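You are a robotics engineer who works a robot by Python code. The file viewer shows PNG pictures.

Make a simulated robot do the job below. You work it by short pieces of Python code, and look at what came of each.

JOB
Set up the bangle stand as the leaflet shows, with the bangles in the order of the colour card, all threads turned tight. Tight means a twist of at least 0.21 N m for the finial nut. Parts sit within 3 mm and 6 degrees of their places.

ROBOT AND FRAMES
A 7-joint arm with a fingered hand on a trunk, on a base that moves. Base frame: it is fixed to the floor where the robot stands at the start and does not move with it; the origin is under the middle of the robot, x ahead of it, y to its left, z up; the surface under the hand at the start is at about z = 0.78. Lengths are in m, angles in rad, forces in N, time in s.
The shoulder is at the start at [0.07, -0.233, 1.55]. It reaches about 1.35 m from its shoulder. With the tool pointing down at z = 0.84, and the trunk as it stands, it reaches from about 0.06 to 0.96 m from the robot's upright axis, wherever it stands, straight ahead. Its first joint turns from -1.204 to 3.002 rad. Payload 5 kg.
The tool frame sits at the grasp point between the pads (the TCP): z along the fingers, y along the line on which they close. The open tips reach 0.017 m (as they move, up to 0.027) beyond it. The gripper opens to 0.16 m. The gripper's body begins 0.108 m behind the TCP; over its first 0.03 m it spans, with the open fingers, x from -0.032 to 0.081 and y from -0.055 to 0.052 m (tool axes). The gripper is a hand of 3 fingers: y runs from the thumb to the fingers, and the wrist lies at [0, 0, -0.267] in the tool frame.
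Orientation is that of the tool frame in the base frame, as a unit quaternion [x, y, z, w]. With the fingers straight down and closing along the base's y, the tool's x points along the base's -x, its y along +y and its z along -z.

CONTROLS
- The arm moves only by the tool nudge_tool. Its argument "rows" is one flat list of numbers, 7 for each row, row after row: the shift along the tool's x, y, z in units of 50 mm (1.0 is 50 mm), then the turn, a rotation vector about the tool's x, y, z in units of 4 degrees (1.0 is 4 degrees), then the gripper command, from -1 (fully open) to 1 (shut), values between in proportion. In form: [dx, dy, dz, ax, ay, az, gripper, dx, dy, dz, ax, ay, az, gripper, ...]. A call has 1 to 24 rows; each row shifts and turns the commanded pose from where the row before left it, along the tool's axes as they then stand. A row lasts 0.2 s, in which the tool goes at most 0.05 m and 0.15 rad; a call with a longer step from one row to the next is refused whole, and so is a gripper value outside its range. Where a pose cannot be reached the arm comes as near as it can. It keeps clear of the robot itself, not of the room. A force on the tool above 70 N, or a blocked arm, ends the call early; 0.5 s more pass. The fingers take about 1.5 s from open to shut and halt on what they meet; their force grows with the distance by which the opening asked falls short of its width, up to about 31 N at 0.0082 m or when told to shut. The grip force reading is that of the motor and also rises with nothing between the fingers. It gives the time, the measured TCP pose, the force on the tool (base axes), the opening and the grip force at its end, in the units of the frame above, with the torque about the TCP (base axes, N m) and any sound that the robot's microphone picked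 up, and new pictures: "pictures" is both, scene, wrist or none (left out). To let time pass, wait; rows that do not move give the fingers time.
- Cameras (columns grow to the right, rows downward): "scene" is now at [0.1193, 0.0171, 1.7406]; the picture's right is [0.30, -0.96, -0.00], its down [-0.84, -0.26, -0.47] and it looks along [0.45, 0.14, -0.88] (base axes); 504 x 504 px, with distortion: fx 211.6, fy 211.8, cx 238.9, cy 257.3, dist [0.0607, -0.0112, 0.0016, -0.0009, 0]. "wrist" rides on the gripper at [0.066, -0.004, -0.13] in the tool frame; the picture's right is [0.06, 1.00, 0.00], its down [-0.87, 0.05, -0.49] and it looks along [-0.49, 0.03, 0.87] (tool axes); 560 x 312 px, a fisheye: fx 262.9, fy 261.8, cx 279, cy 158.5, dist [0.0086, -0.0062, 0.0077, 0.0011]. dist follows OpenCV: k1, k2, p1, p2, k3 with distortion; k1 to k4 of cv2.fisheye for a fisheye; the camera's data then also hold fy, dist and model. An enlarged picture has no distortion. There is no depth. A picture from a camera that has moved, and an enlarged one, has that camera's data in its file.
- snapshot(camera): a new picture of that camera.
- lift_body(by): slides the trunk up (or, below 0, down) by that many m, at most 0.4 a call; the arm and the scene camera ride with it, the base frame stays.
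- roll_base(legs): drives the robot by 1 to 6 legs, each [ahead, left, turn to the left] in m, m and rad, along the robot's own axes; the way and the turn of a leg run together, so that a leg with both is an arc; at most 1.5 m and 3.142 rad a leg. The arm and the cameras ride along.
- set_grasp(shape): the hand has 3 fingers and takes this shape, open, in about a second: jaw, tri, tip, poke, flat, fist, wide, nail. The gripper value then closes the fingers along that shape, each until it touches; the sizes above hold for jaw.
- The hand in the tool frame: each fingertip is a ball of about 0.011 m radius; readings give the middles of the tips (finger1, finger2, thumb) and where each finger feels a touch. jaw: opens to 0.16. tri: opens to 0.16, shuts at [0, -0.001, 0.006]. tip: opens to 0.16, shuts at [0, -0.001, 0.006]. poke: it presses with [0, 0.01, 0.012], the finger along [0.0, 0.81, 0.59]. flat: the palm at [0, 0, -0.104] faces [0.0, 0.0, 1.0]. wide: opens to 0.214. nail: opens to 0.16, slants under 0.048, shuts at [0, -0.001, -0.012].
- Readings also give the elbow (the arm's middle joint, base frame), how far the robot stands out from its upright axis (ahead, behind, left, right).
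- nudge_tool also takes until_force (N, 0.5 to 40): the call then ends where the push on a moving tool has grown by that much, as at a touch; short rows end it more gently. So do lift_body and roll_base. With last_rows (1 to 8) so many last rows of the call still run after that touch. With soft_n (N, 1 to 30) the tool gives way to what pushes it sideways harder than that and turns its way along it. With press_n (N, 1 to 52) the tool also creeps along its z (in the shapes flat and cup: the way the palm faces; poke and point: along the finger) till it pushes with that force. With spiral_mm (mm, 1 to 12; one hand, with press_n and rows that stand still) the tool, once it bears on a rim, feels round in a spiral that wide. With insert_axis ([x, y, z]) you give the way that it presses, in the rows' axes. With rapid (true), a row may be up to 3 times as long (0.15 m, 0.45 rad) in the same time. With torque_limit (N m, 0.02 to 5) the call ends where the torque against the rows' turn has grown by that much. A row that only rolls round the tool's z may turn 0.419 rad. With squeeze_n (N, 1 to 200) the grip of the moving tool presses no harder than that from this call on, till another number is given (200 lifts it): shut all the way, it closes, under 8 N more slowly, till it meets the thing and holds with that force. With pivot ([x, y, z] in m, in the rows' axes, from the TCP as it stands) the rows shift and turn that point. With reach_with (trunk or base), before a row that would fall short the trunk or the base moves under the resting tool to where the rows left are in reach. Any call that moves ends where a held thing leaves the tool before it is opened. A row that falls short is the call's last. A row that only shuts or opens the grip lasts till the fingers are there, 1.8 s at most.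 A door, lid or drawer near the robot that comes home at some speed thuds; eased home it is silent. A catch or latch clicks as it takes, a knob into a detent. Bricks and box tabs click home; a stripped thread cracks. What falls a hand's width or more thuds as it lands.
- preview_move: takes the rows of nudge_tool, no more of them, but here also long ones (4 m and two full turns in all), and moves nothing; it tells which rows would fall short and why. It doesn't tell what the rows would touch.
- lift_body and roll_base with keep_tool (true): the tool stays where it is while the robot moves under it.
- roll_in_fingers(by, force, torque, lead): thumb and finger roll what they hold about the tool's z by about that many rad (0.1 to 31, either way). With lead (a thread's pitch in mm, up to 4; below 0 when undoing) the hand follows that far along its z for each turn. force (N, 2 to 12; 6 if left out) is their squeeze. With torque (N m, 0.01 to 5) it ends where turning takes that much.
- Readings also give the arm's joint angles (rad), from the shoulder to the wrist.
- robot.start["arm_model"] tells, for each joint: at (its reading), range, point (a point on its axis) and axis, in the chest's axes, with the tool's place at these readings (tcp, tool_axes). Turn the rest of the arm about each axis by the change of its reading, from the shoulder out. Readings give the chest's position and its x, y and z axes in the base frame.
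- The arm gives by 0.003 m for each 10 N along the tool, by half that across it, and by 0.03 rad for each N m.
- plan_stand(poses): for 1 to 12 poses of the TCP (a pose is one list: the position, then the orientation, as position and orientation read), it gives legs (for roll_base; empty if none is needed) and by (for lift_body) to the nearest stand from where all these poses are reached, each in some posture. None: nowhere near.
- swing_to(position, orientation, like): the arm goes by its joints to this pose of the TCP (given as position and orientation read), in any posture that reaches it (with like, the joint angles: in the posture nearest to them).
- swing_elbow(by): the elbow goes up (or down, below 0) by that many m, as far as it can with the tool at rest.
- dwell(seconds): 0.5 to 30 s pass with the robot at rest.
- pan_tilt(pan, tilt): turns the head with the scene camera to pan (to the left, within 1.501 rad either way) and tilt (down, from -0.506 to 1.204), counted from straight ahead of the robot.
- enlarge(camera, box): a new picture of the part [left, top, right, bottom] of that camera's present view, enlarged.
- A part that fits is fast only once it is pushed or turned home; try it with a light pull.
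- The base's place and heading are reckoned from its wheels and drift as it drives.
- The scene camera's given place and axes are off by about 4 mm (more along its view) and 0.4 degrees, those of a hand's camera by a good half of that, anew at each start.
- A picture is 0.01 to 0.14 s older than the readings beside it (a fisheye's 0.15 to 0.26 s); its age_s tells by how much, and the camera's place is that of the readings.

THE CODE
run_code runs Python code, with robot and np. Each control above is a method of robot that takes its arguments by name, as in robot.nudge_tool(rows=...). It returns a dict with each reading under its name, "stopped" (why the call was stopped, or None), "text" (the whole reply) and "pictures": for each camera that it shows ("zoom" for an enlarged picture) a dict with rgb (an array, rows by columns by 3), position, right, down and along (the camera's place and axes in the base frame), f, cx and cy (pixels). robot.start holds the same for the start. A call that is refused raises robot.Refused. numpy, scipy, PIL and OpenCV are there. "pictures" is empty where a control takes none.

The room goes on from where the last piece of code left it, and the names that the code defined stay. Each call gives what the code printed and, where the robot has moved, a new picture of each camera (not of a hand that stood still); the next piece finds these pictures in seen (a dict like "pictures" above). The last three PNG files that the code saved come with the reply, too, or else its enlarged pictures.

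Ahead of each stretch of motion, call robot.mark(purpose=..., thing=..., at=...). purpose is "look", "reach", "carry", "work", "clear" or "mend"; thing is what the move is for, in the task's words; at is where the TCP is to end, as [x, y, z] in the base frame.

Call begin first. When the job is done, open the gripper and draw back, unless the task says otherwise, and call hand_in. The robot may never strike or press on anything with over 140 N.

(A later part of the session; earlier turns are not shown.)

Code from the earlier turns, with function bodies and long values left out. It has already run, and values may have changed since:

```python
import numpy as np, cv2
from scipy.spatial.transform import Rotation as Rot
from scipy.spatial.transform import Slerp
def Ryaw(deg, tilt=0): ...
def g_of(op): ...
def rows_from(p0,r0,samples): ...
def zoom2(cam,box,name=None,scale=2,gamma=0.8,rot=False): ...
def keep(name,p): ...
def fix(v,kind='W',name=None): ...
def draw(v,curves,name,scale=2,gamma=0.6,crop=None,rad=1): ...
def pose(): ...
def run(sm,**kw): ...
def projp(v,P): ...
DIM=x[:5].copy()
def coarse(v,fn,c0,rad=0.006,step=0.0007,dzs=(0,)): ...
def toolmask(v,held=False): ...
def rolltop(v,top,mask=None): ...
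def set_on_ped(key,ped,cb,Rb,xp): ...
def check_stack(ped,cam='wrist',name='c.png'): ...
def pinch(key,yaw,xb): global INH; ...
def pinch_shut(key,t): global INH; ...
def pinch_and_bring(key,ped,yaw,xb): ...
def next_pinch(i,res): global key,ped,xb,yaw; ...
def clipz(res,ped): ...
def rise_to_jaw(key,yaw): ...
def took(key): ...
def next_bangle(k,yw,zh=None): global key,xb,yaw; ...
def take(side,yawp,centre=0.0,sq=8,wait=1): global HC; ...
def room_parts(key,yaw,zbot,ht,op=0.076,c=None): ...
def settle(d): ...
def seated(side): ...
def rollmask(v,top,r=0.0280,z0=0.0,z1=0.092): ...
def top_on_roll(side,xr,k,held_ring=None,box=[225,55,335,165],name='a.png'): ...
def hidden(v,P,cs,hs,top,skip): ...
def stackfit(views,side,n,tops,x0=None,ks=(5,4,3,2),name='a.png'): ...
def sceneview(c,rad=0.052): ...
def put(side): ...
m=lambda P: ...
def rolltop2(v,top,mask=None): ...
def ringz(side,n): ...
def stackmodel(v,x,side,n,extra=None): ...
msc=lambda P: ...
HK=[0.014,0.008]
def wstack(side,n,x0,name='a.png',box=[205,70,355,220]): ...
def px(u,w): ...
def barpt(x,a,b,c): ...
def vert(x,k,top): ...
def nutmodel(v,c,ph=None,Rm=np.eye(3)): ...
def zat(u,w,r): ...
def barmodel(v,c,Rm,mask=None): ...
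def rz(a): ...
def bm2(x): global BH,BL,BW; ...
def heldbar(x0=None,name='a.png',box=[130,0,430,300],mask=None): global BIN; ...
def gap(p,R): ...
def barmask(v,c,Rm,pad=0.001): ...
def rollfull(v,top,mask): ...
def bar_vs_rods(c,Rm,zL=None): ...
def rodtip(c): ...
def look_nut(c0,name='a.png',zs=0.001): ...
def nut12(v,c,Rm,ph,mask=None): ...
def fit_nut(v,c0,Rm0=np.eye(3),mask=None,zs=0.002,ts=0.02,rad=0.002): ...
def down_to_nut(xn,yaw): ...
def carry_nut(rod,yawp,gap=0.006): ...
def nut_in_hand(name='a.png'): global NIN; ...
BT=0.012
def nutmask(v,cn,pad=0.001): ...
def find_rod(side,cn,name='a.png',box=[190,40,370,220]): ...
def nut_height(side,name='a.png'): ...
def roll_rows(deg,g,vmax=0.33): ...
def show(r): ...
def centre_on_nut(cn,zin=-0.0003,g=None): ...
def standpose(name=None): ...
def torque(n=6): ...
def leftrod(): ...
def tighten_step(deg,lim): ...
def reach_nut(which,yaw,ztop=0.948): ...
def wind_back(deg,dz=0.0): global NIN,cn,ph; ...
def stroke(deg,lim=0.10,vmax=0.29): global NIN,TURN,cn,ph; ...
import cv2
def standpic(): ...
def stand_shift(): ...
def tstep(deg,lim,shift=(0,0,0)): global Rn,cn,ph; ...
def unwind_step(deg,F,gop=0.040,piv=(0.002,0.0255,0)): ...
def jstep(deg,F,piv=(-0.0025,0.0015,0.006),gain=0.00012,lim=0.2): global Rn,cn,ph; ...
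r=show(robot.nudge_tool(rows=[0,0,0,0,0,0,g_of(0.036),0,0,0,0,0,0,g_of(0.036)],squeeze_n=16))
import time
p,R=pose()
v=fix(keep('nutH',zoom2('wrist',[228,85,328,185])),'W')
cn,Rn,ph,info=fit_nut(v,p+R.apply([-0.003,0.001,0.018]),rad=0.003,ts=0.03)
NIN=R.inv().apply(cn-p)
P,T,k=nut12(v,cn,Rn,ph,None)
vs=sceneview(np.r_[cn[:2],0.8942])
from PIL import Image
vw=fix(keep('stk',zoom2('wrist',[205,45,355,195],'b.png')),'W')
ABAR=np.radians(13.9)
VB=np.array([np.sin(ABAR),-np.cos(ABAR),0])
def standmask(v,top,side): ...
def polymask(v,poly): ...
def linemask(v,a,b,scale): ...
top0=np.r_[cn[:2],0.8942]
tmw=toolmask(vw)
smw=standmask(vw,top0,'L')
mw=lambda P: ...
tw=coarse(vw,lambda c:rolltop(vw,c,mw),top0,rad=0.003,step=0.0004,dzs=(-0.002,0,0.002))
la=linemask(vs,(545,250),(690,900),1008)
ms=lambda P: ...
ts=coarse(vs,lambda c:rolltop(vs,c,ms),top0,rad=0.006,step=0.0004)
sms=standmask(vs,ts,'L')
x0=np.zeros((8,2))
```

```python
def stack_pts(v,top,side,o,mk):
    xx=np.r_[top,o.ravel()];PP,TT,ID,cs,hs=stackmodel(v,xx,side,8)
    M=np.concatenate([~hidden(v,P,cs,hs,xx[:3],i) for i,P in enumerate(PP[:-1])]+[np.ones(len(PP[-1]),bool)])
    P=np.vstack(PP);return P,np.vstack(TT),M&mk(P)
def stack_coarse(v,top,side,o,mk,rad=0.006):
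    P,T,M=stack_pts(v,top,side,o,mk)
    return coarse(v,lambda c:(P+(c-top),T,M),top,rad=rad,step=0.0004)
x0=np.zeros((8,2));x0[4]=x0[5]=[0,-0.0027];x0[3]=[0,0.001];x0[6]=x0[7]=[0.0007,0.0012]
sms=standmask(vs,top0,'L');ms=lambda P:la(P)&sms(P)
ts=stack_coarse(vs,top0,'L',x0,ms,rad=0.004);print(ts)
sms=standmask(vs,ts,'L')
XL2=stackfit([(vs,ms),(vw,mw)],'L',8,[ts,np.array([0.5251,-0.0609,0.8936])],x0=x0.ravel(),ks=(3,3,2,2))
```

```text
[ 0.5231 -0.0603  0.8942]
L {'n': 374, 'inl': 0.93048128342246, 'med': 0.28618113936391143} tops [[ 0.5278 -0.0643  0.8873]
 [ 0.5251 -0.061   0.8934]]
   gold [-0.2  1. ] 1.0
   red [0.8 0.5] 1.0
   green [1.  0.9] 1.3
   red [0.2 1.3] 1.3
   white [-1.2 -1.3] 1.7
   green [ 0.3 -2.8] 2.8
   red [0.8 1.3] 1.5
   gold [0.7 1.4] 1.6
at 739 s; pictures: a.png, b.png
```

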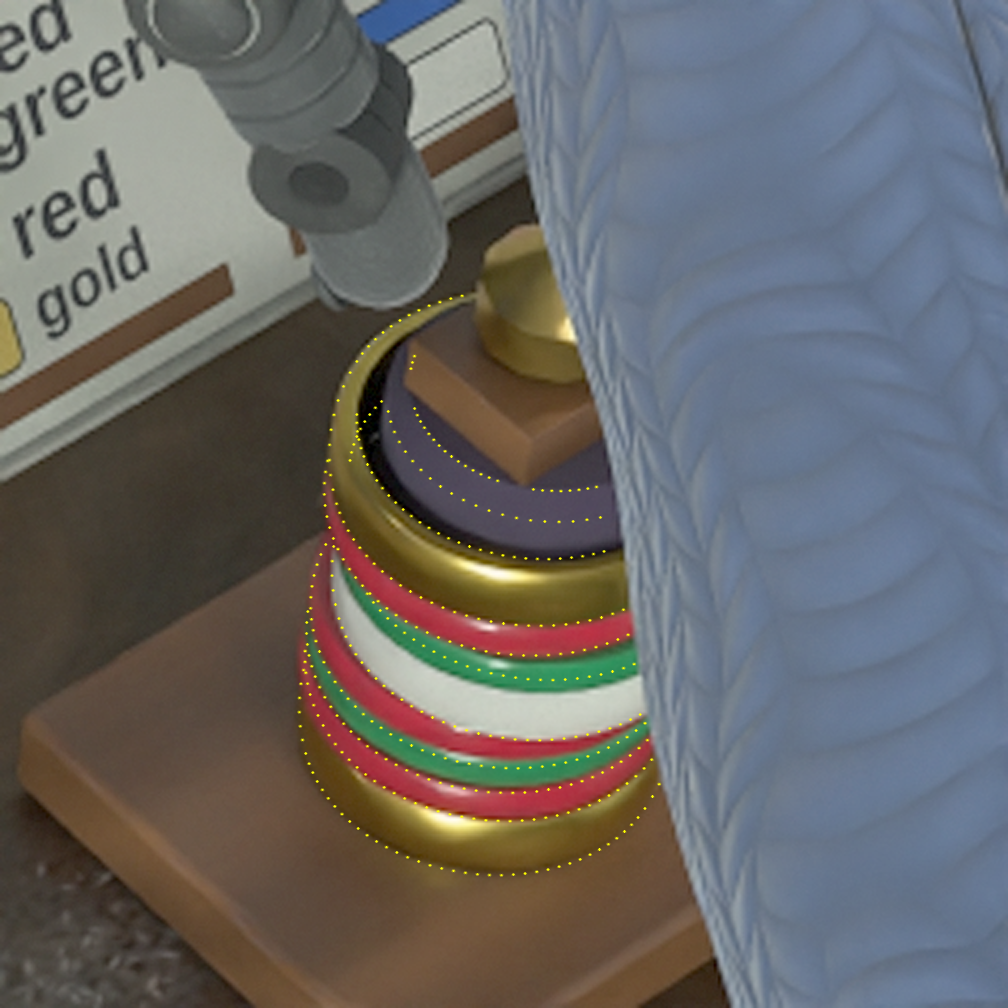

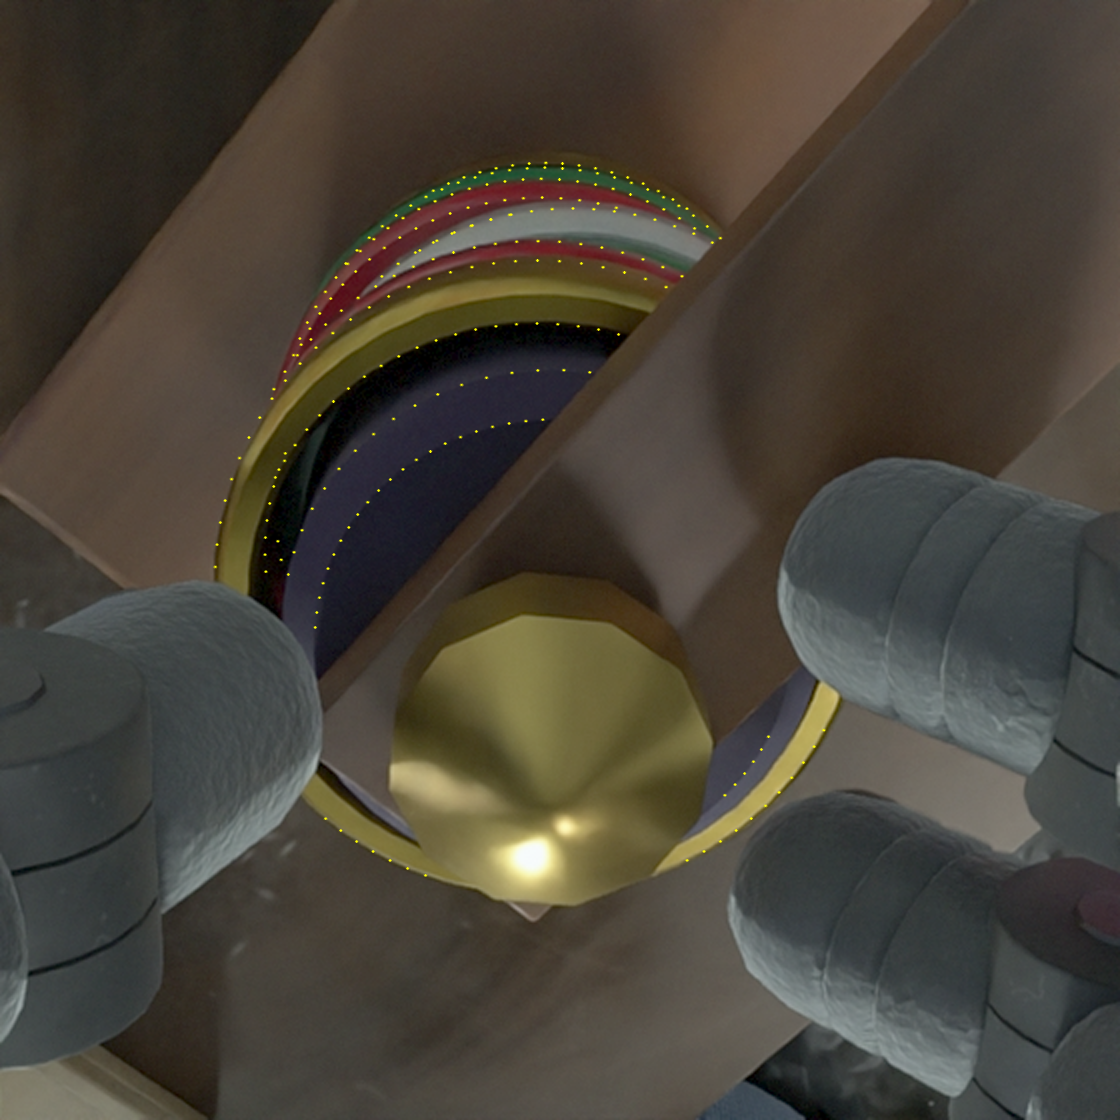

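```python
TL2=np.array([0.5250,-0.0608,0.8934]);YS2=-226;RS=Ryaw(YS2);GS=g_of(0.086)
xy=(TL2-RS.apply([-0.0005,0.0005,0]))[:2]
robot.mark(purpose='mend',thing='white and green bangles on the left roll',at=[float(xy[0]),float(xy[1]),0.8545])
p,R=pose();sl=Slerp([0,1],Rot.concatenate([R,RS]))
sm=[(np.r_[p[:2]+(xy-p[:2])*f,p[2]+dz],sl(f),GS) for f,dz in ((0.25,0.001),(0.55,0.001),(0.85,0.0),(1,-0.002))]
sm+=[(np.r_[xy,z],RS,GS) for z in (0.918,0.912,0.905,0.898,0.892,0.888)]
print(robot.preview_move(rows=rows_from(p,R,sm+[(np.r_[xy,0.8545],RS,GS)]))['text'])
r=run(sm,until_force=3,squeeze_n=16);print(r['fingertips'])
def look_top(side,guess,name='b.png',box=[195,70,365,240]):
    v=fix(keep('stk',zoom2('wrist',box)),'W');tm=toolmask(v);smk=standmask(v,guess,side);m=lambda P:tm(P)&smk(P)
    p,R=pose();c,Rn_,ph_,info=fit_nut(v,guess+[0,0,0.0128],rad=0.003,ts=0.02)
    t=coarse(v,lambda c:rolltop(v,c,m),c-[0,0,0.0128],rad=0.0016,step=0.0004,dzs=(-0.001,0,0.001))
    print('nut in tool',(R.inv().apply(c-p)*1000).round(1),info,'roll top in tool',(R.inv().apply(t-p)*1000).round(1),'world',c,t)
    P,T,k=nut12(v,c,Rn_,ph_,None);P2,T2,k2=rolltop(v,t,m)
    if name: draw(v,[P[k],P2[k2]],name,scale=1.5)
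    return v,m,c,t
vw,mw,cN,tw=look_top('L',TL2)
zoom2('scene',[252,222,297,267],'a.png')
```

```text
every row is in reach
fingertips at the last pose, as now bent (base frame): [[0.515, -0.091, 0.848], [0.494, -0.069, 0.848], [0.547, -0.039, 0.849]]
t 742.2 stop None pos [ 0.5244 -0.0609  0.8864] rd [-0.1  2.1  0.1] err [-1.3 -0.  -1.6] rot [0.07 0.28 0.3 ] F [0.2, -0.7, -0.3] T [0.01, 0.01, -0.02] op 0.0853 gf 0.1 touch None []
[[0.0143, 0.053, 0.0059], [-0.0145, 0.0532, 0.0046], [0.0, -0.0544, 0.005]]
nut in tool [ -0.    1.  -19.3] {'n': 58, 'inl': 1.0, 'med': 0.06495550215230311} roll top in tool [ 0.9  1.3 -6.5] world [ 0.5238 -0.0616  0.9057] [ 0.5242 -0.0624  0.8929]
at 742 s; pictures: scene, wrist, b.png, a.png
```

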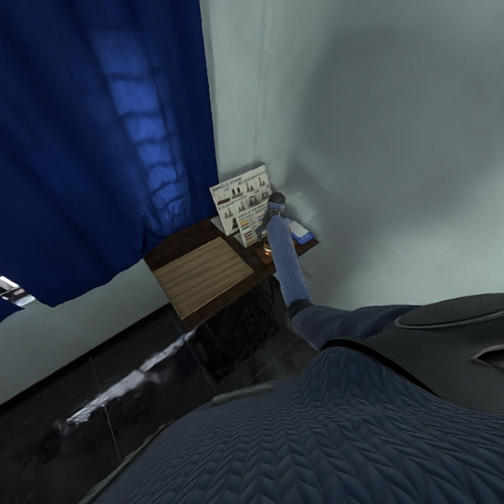

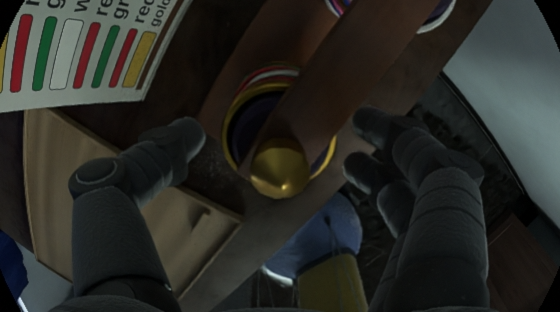

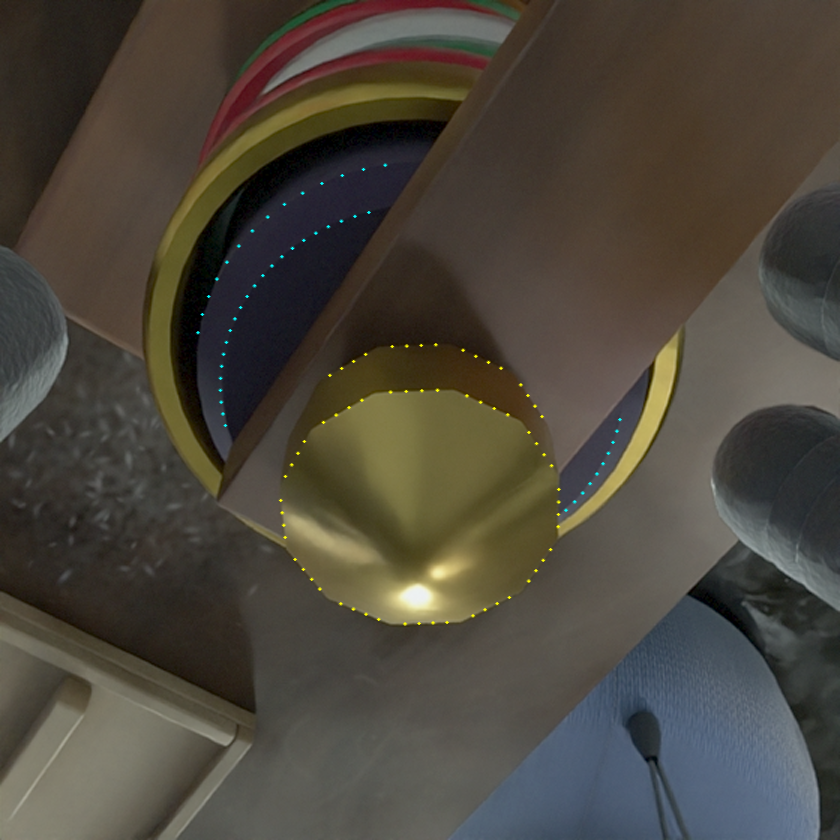

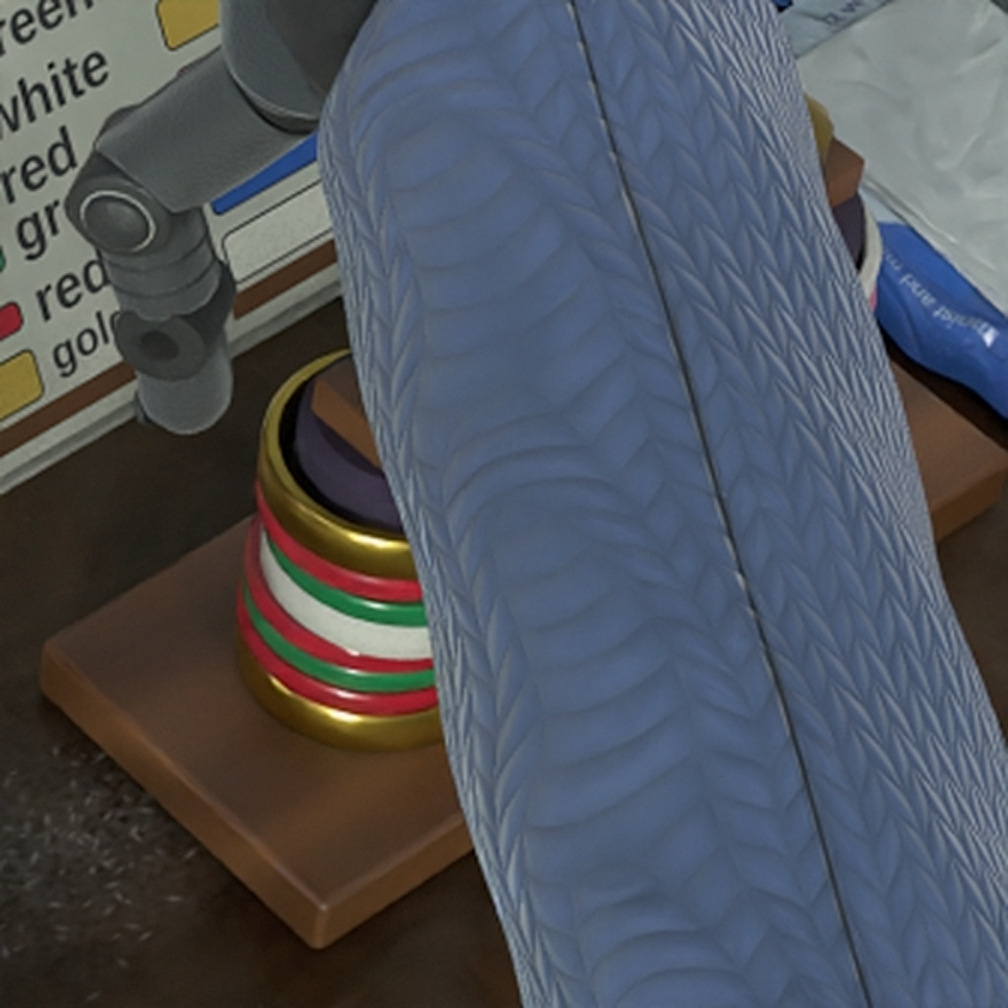

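```python
dz=[0.004,0.007,0.007,0.007,0.005,0.003]
rows=[x for i,d in enumerate(dz) for x in ((0.0005 if i==0 else 0)/0.05,(0.0004 if i==0 else 0)/0.05,d/0.05,0,0,0,g_of(0.086 if i<4 else 0.082))]
r=show(robot.nudge_tool(rows=rows,until_force=2.5));print(r['fingertips'])
vw,mw,cN,tw=look_top('L',cN-[0,0,0.0128],box=[180,80,380,280])
zoom2('scene',[252,222,297,267],'a.png')
```

```text
t 744.1 stop None pos [ 0.5246 -0.0597  0.8526] yaw -225.7 tilt [-0.1  0.1] F [0.5, -0.6, -0.5] T [0.02, 0.01, 0.01] op 0.0811 gf 0.2 touch None q [0.374, 0.178, 0.213, 1.384, 0.365, -1.803, 1.737] ["joints allow a turn about the tool's z of: [1.92, -5.934]"]
[[0.0153, 0.0508, 0.0051], [-0.0148, 0.0507, 0.0065], [-0.0008, -0.0529, 0.0043]]
nut in tool [ -1.    0.5 -55.1] {'n': 50, 'inl': 0.96, 'med': 0.13052476333425006} roll top in tool [ -0.1   0.8 -41.3] world [ 0.5236 -0.0595  0.9076] [ 0.524  -0.0603  0.8938]
at 744 s; pictures: scene, wrist, b.png, a.png
```

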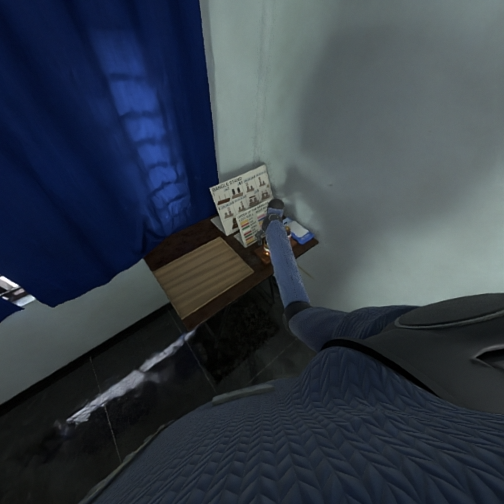

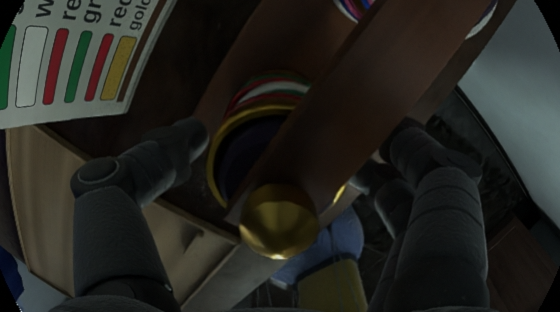

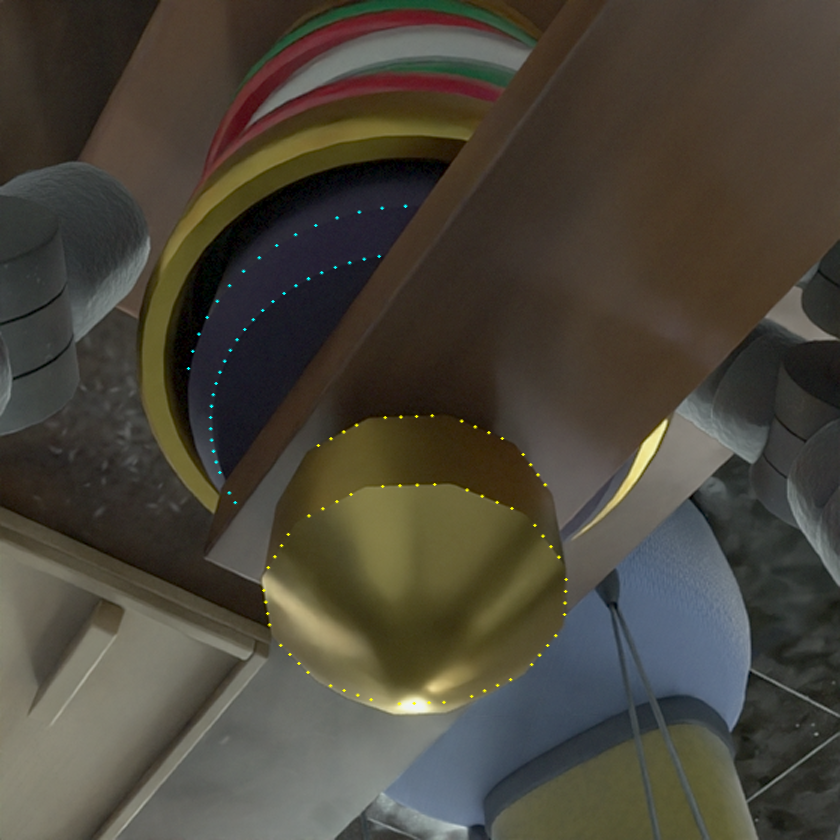

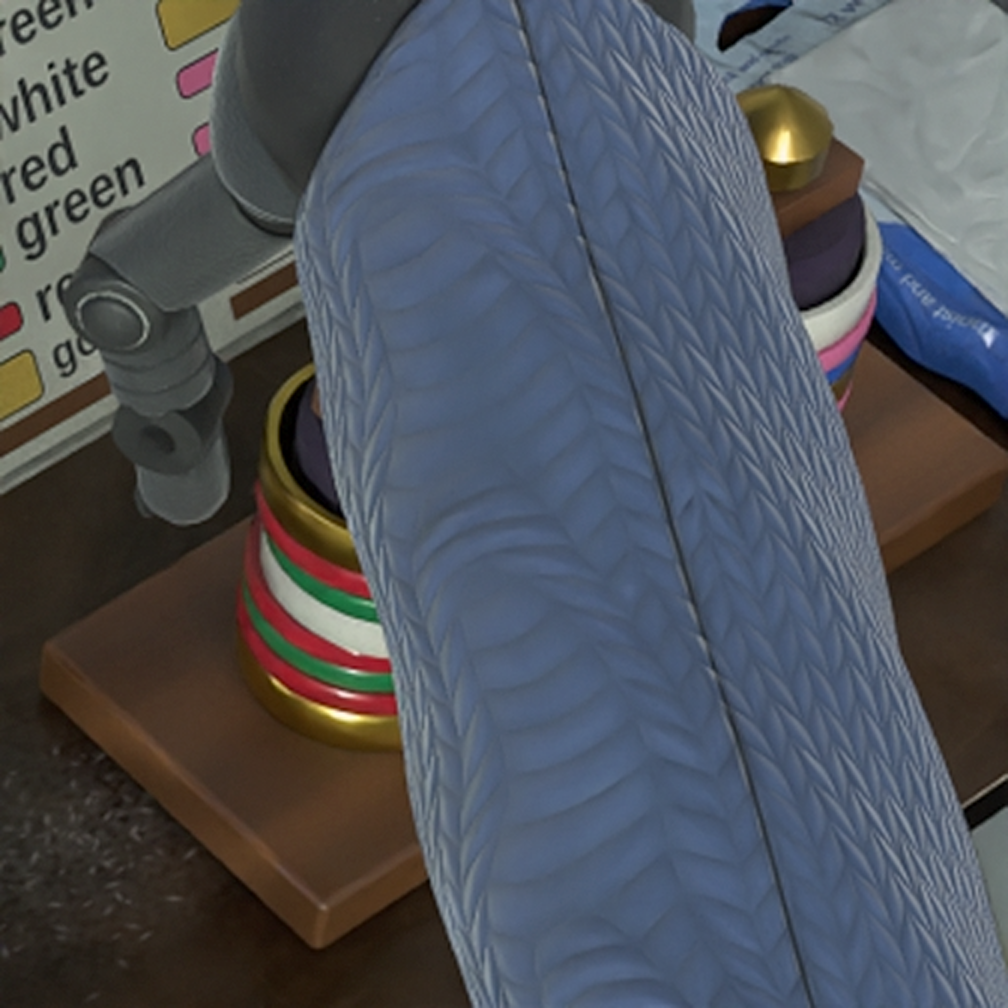

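```python
r=show(robot.nudge_tool(rows=[0,0,0,0,0,0,1.0]*2,squeeze_n=4));print(r['fingertips'])
vw,mw,cN,tw=look_top('L',cN-[0,0,0.0128],box=[180,50,380,280],name=None)
zoom2('wrist',[205,55,355,205],'b.png',gamma=0.7)
zoom2('scene',[255,235,285,265],'a.png')
```

```text
t 745.5 stop None pos [ 0.5246 -0.0599  0.8524] yaw -225.7 tilt [-0.1  0.1] F [-0.4, 1.2, 0.7] T [0.01, -0.03, -0.01] op 0.0607 gf 3.8 touch [[0.0112, 0.0334, 0.0066], [-0.0107, 0.0334, 0.0056], [-0.0008, -0.0315, 0.0053]] q [0.374, 0.178, 0.213, 1.384, 0.365, -1.801, 1.737] ["joints allow a turn about the tool's z of: [1.92, -5.934]"]
[[0.0154, 0.0413, 0.006], [-0.0145, 0.0411, 0.0054], [0.0002, -0.0414, 0.0054]]
nut in tool [ -1.2   0.7 -54.7] {'n': 47, 'inl': 0.9787234042553191, 'med': 0.12415443842425324} roll top in tool [ -0.    1.2 -40.9] world [ 0.5234 -0.0595  0.9071] [ 0.5238 -0.0607  0.8933]
at 746 s; pictures: scene, wrist, b.png, a.png
```

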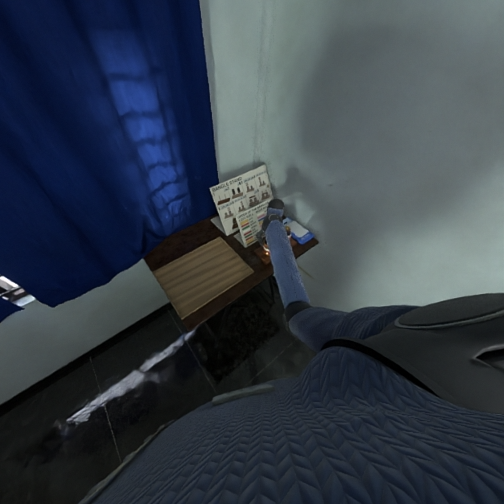

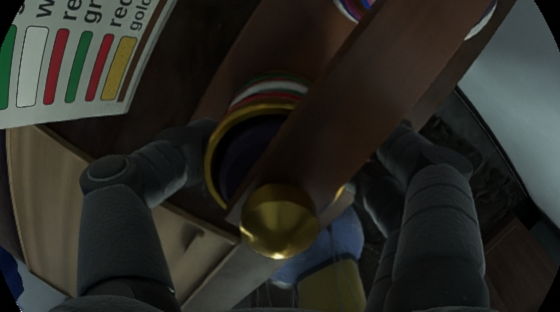

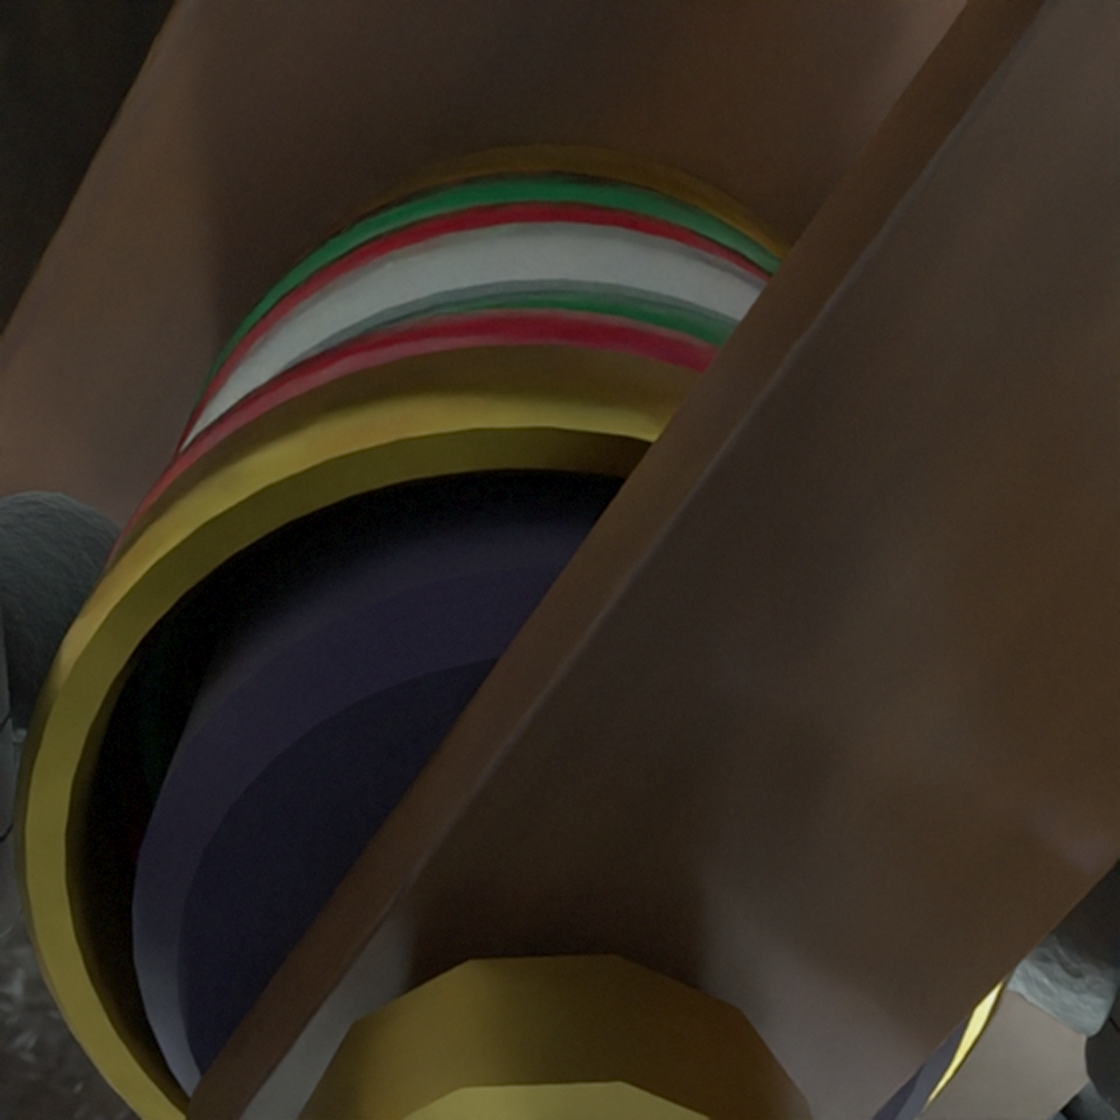

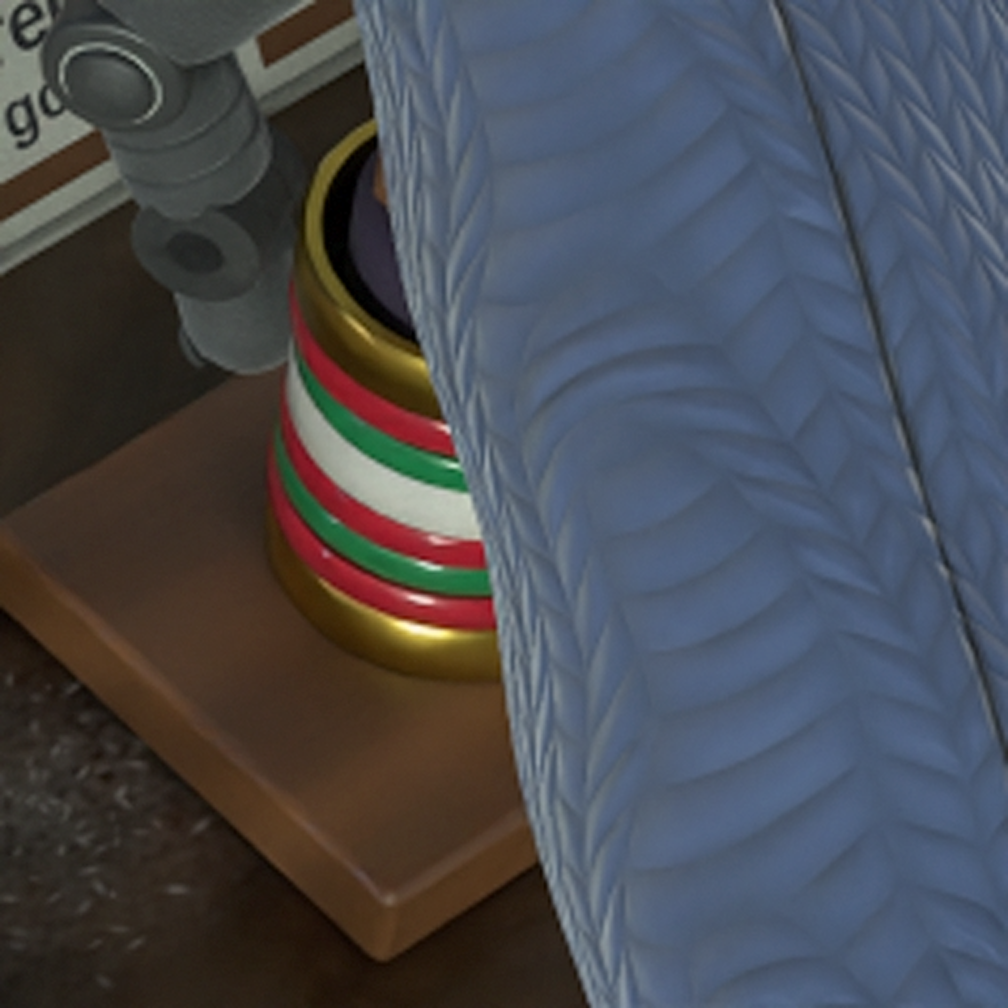

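```python
vs=sceneview(np.r_[0.5247,-0.0603,0.8942]);Image.fromarray(vs['rgb']).resize((1008,1008),Image.BICUBIC).save('c.png')
vw=fix(keep('stk',zoom2('wrist',[195,55,365,225])),'W');tmw=toolmask(vw);smw=standmask(vw,tw,'L');mw=lambda P:tmw(P)&smw(P)
def armmask(v,pad=3):
    im=cv2.GaussianBlur(v['rgb'].astype(np.float32),(0,0),2);r_,g_,b_=im[...,0],im[...,1],im[...,2]
    blue=((b_>r_*1.22)&(b_>g_*1.1)&(g_>r_*1.08)&(b_<g_*1.75)).astype(np.uint8)
    blue=cv2.morphologyEx(blue,cv2.MORPH_OPEN,np.ones((15,15),np.uint8));blue=cv2.dilate(blue,np.ones((2*pad+13,2*pad+13),np.uint8))
    def m(P):
        uv=np.clip(np.round(projp(v,P)).astype(int),0,blue.shape[0]-1);return blue[uv[:,1],uv[:,0]]==0
    return m
la=armmask(vs);ts=XL2[:3].copy();sms=standmask(vs,ts,'L');ms=lambda P:la(P)&sms(P)
x0=XL2[6:].reshape(-1,2).copy();x0[4]=[0.0003,0.0005];x0[5]=[0,-0.0003];x0[6]=x0[7]=[0.0015,0.0024]
XL3=stackfit([(vs,ms),(vw,mw)],'L',8,[ts,tw],x0=x0.ravel(),ks=(4,3,2,2))
```

```text
L {'n': 314, 'inl': 0.9012738853503185, 'med': 0.2359543134843282} tops [[ 0.5301 -0.0656  0.8848]
 [ 0.5236 -0.0604  0.8931]]
   gold [-0.1  1.8] 1.8
   red [1.2 1.5] 1.9
   green [0.7 1.1] 1.3
   red [0.4 0.8] 0.9
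   white [1.2 0.2] 1.2
   green [0.9 0.2] 0.9
   red [1.5 1.5] 2.1
   gold [1.9 1.5] 2.4
at 746 s; pictures: c.png, a.png, b.png
```

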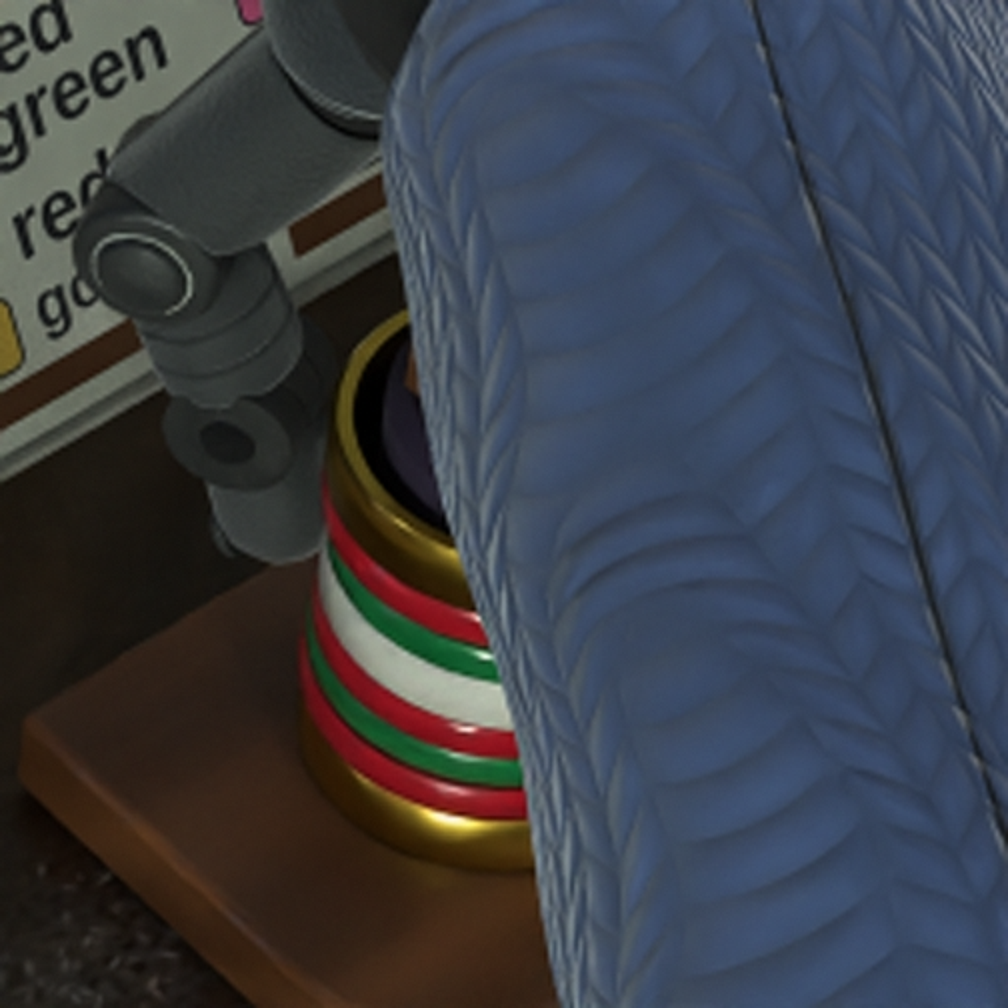

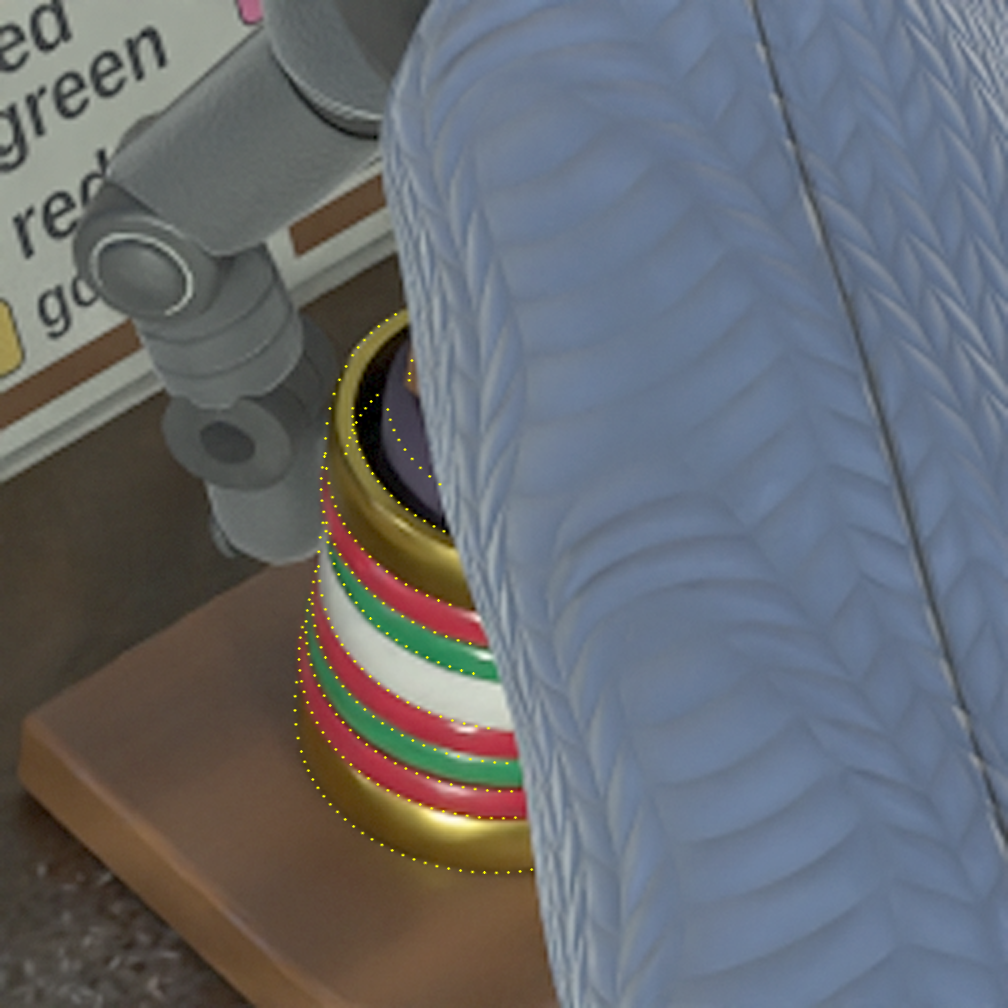

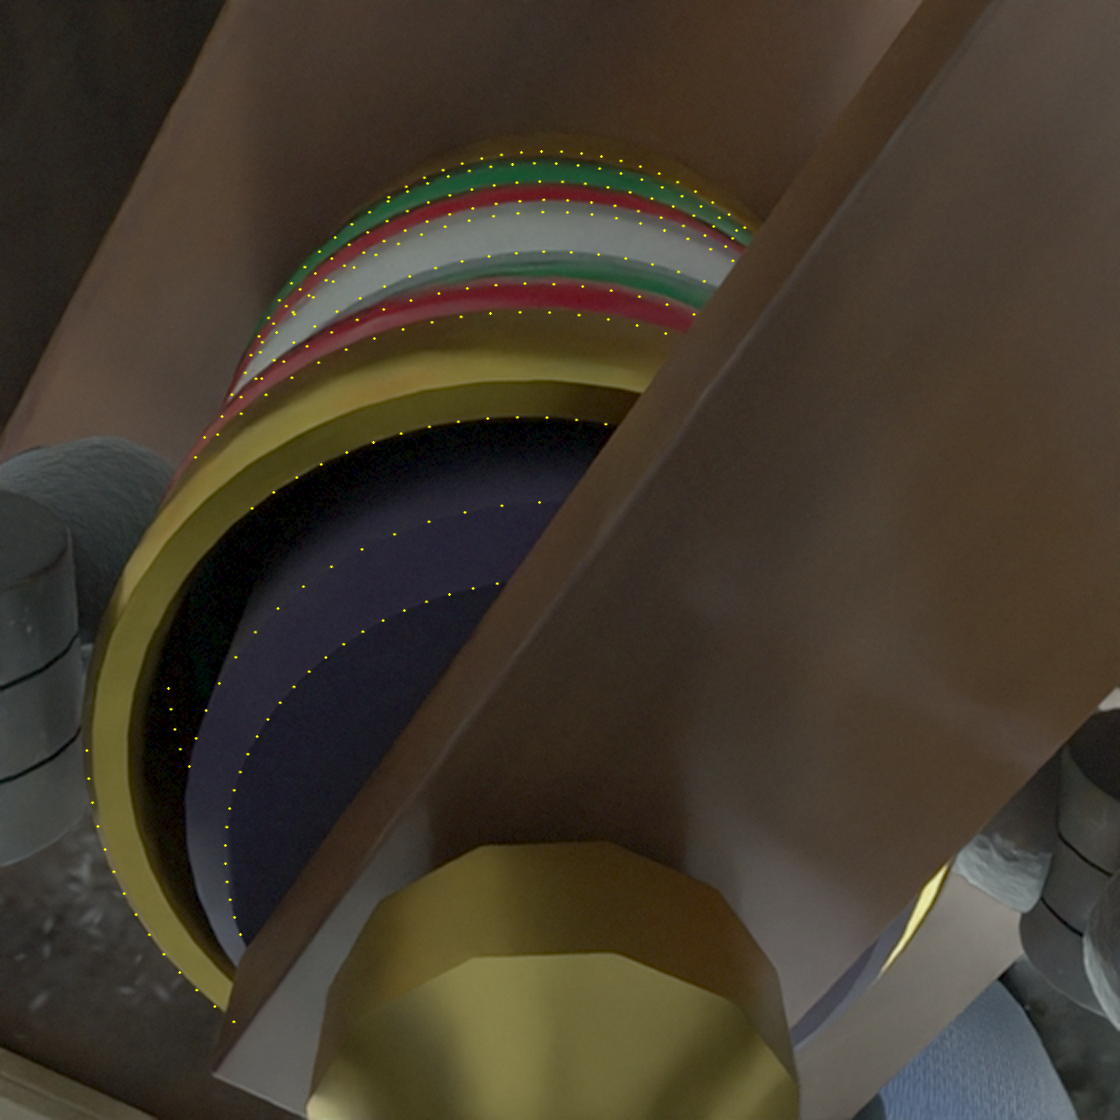

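```python
p,R=pose()
robot.mark(purpose='mend',thing='top red and gold bangles on the left roll',at=[float(p[0]),float(p[1]),float(p[2]+0.0205)])
G2=g_of(0.079)
rows=[-0.0007/0.05,0,0,0,0,0,1.0, 0,0,0,0,0,0,G2]
r=show(robot.nudge_tool(rows=rows));print(r['fingertips'])
rows=[x for d in (0.002,0.005,0.006,0.005,0.0025) for x in (0,0,-d/0.05,0,0,0,G2)]
r=show(robot.nudge_tool(rows=rows,until_force=2.5));print(r['fingertips'])
vw,mw,cN,tw=look_top('L',cN-[0,0,0.0128],box=[190,60,370,240])
```

```text
t 746.8 stop None pos [ 0.524  -0.0612  0.8514] yaw -225.7 tilt [-0.2  0. ] F [-0.3, 0.0, 0.3] T [0.01, 0.0, 0.0] op 0.0781 gf 0.0 touch None q [0.372, 0.178, 0.211, 1.386, 0.365, -1.803, 1.738] ["joints allow a turn about the tool's z of: [1.92, -5.934]"]
[[0.0144, 0.0488, 0.0055], [-0.0149, 0.0501, 0.0054], [-0.0004, -0.051, 0.0046]]
t 748.2 stop None pos [ 0.5262 -0.0598  0.8749] yaw -225.7 tilt [-0.2 -0. ] F [0.2, 0.5, 0.5] T [-0.01, -0.03, -0.01] op 0.0784 gf 0.1 touch None q [0.375, 0.192, 0.197, 1.421, 0.37, -1.845, 1.744] ["joints allow a turn about the tool's z of: [1.92, -5.934]"]
[[0.0144, 0.0488, 0.0055], [-0.0149, 0.0501, 0.0054], [-0.0004, -0.051, 0.0046]]
nut in tool [  0.2   0.8 -32.7] {'n': 56, 'inl': 0.9821428571428571, 'med': 0.10229212089807757} roll top in tool [  1.3   1.3 -19.9] world [ 0.5259 -0.0605  0.9076] [ 0.5263 -0.0617  0.8948]
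at 748 s; pictures: scene, wrist, b.png
```

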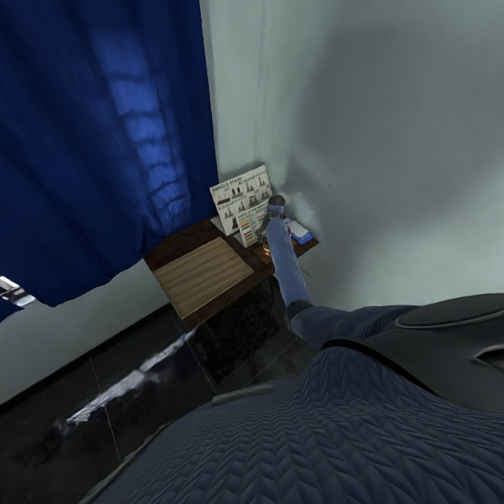

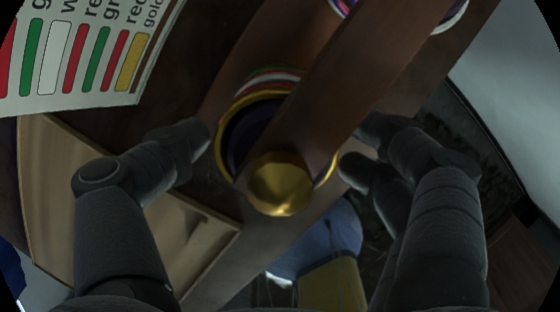

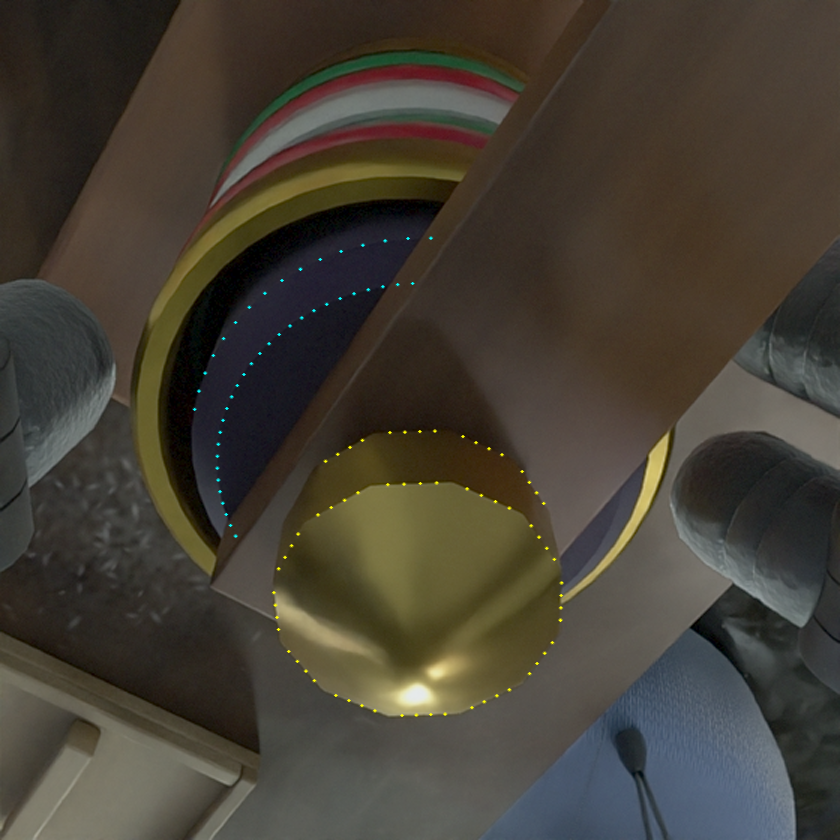

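```python
r=show(robot.nudge_tool(rows=[0.0006/0.05,0.0003/0.05,0.0013/0.05,0,0,0,G2]+[0,0,0,0,0,0,1.0]*2,squeeze_n=4));print(r['fingertips'])
vw,mw,cN,tw=look_top('L',cN-[0,0,0.0128],box=[190,55,370,235],name=None)
vs=sceneview(np.r_[0.5247,-0.0603,0.8942]);la=armmask(vs);ts=XL3[:3].copy();sms=standmask(vs,ts,'L');ms=lambda P:la(P)&sms(P)
x0=XL3[6:].reshape(-1,2).copy();x0[6]=x0[7]=[0.0003,0.0005]
XL4=stackfit([(vs,ms),(vw,mw)],'L',8,[ts,tw],x0=x0.ravel(),ks=(4,3,2,2))
```

```text
t 749.7 stop None pos [ 0.524  -0.0622  0.8727] yaw -225.7 tilt [-0.3  0. ] F [-0.2, 0.2, 0.7] T [0.02, -0.01, 0.0] op 0.0608 gf 4.0 touch [[0.0119, 0.0325, 0.0051], [-0.0122, 0.0328, 0.0049], [0.0021, -0.0325, 0.0056]] q [0.377, 0.192, 0.201, 1.415, 0.368, -1.841, 1.742] ["joints allow a turn about the tool's z of: [1.92, -5.934]"]
[[0.0156, 0.041, 0.0062], [-0.0155, 0.0407, 0.0065], [-0.0007, -0.0421, 0.0051]]
nut in tool [ -1.4   0.1 -33. ] {'n': 56, 'inl': 0.9821428571428571, 'med': 0.12063590775237365} roll top in tool [ -0.2   0.6 -19.2] world [ 0.5231 -0.0612  0.9057] [ 0.5235 -0.0624  0.8919]
L {'n': 298, 'inl': 0.912751677852349, 'med': 0.26643147618601726} tops [[ 0.5285 -0.0646  0.8867]
 [ 0.5234 -0.0621  0.892 ]]
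   gold [-0.5  2. ] 2.0
   red [1.1 1.3] 1.8
   green [0.8 0.7] 1.1
   red [1.5 0.2] 1.5
   white [0.5 1. ] 1.1
   green [0.2 1.2] 1.3
   red [ 0.5 -0. ] 0.5
   gold [-0.5  0.6] 0.8
at 750 s; pictures: scene, wrist, a.png, b.png
```

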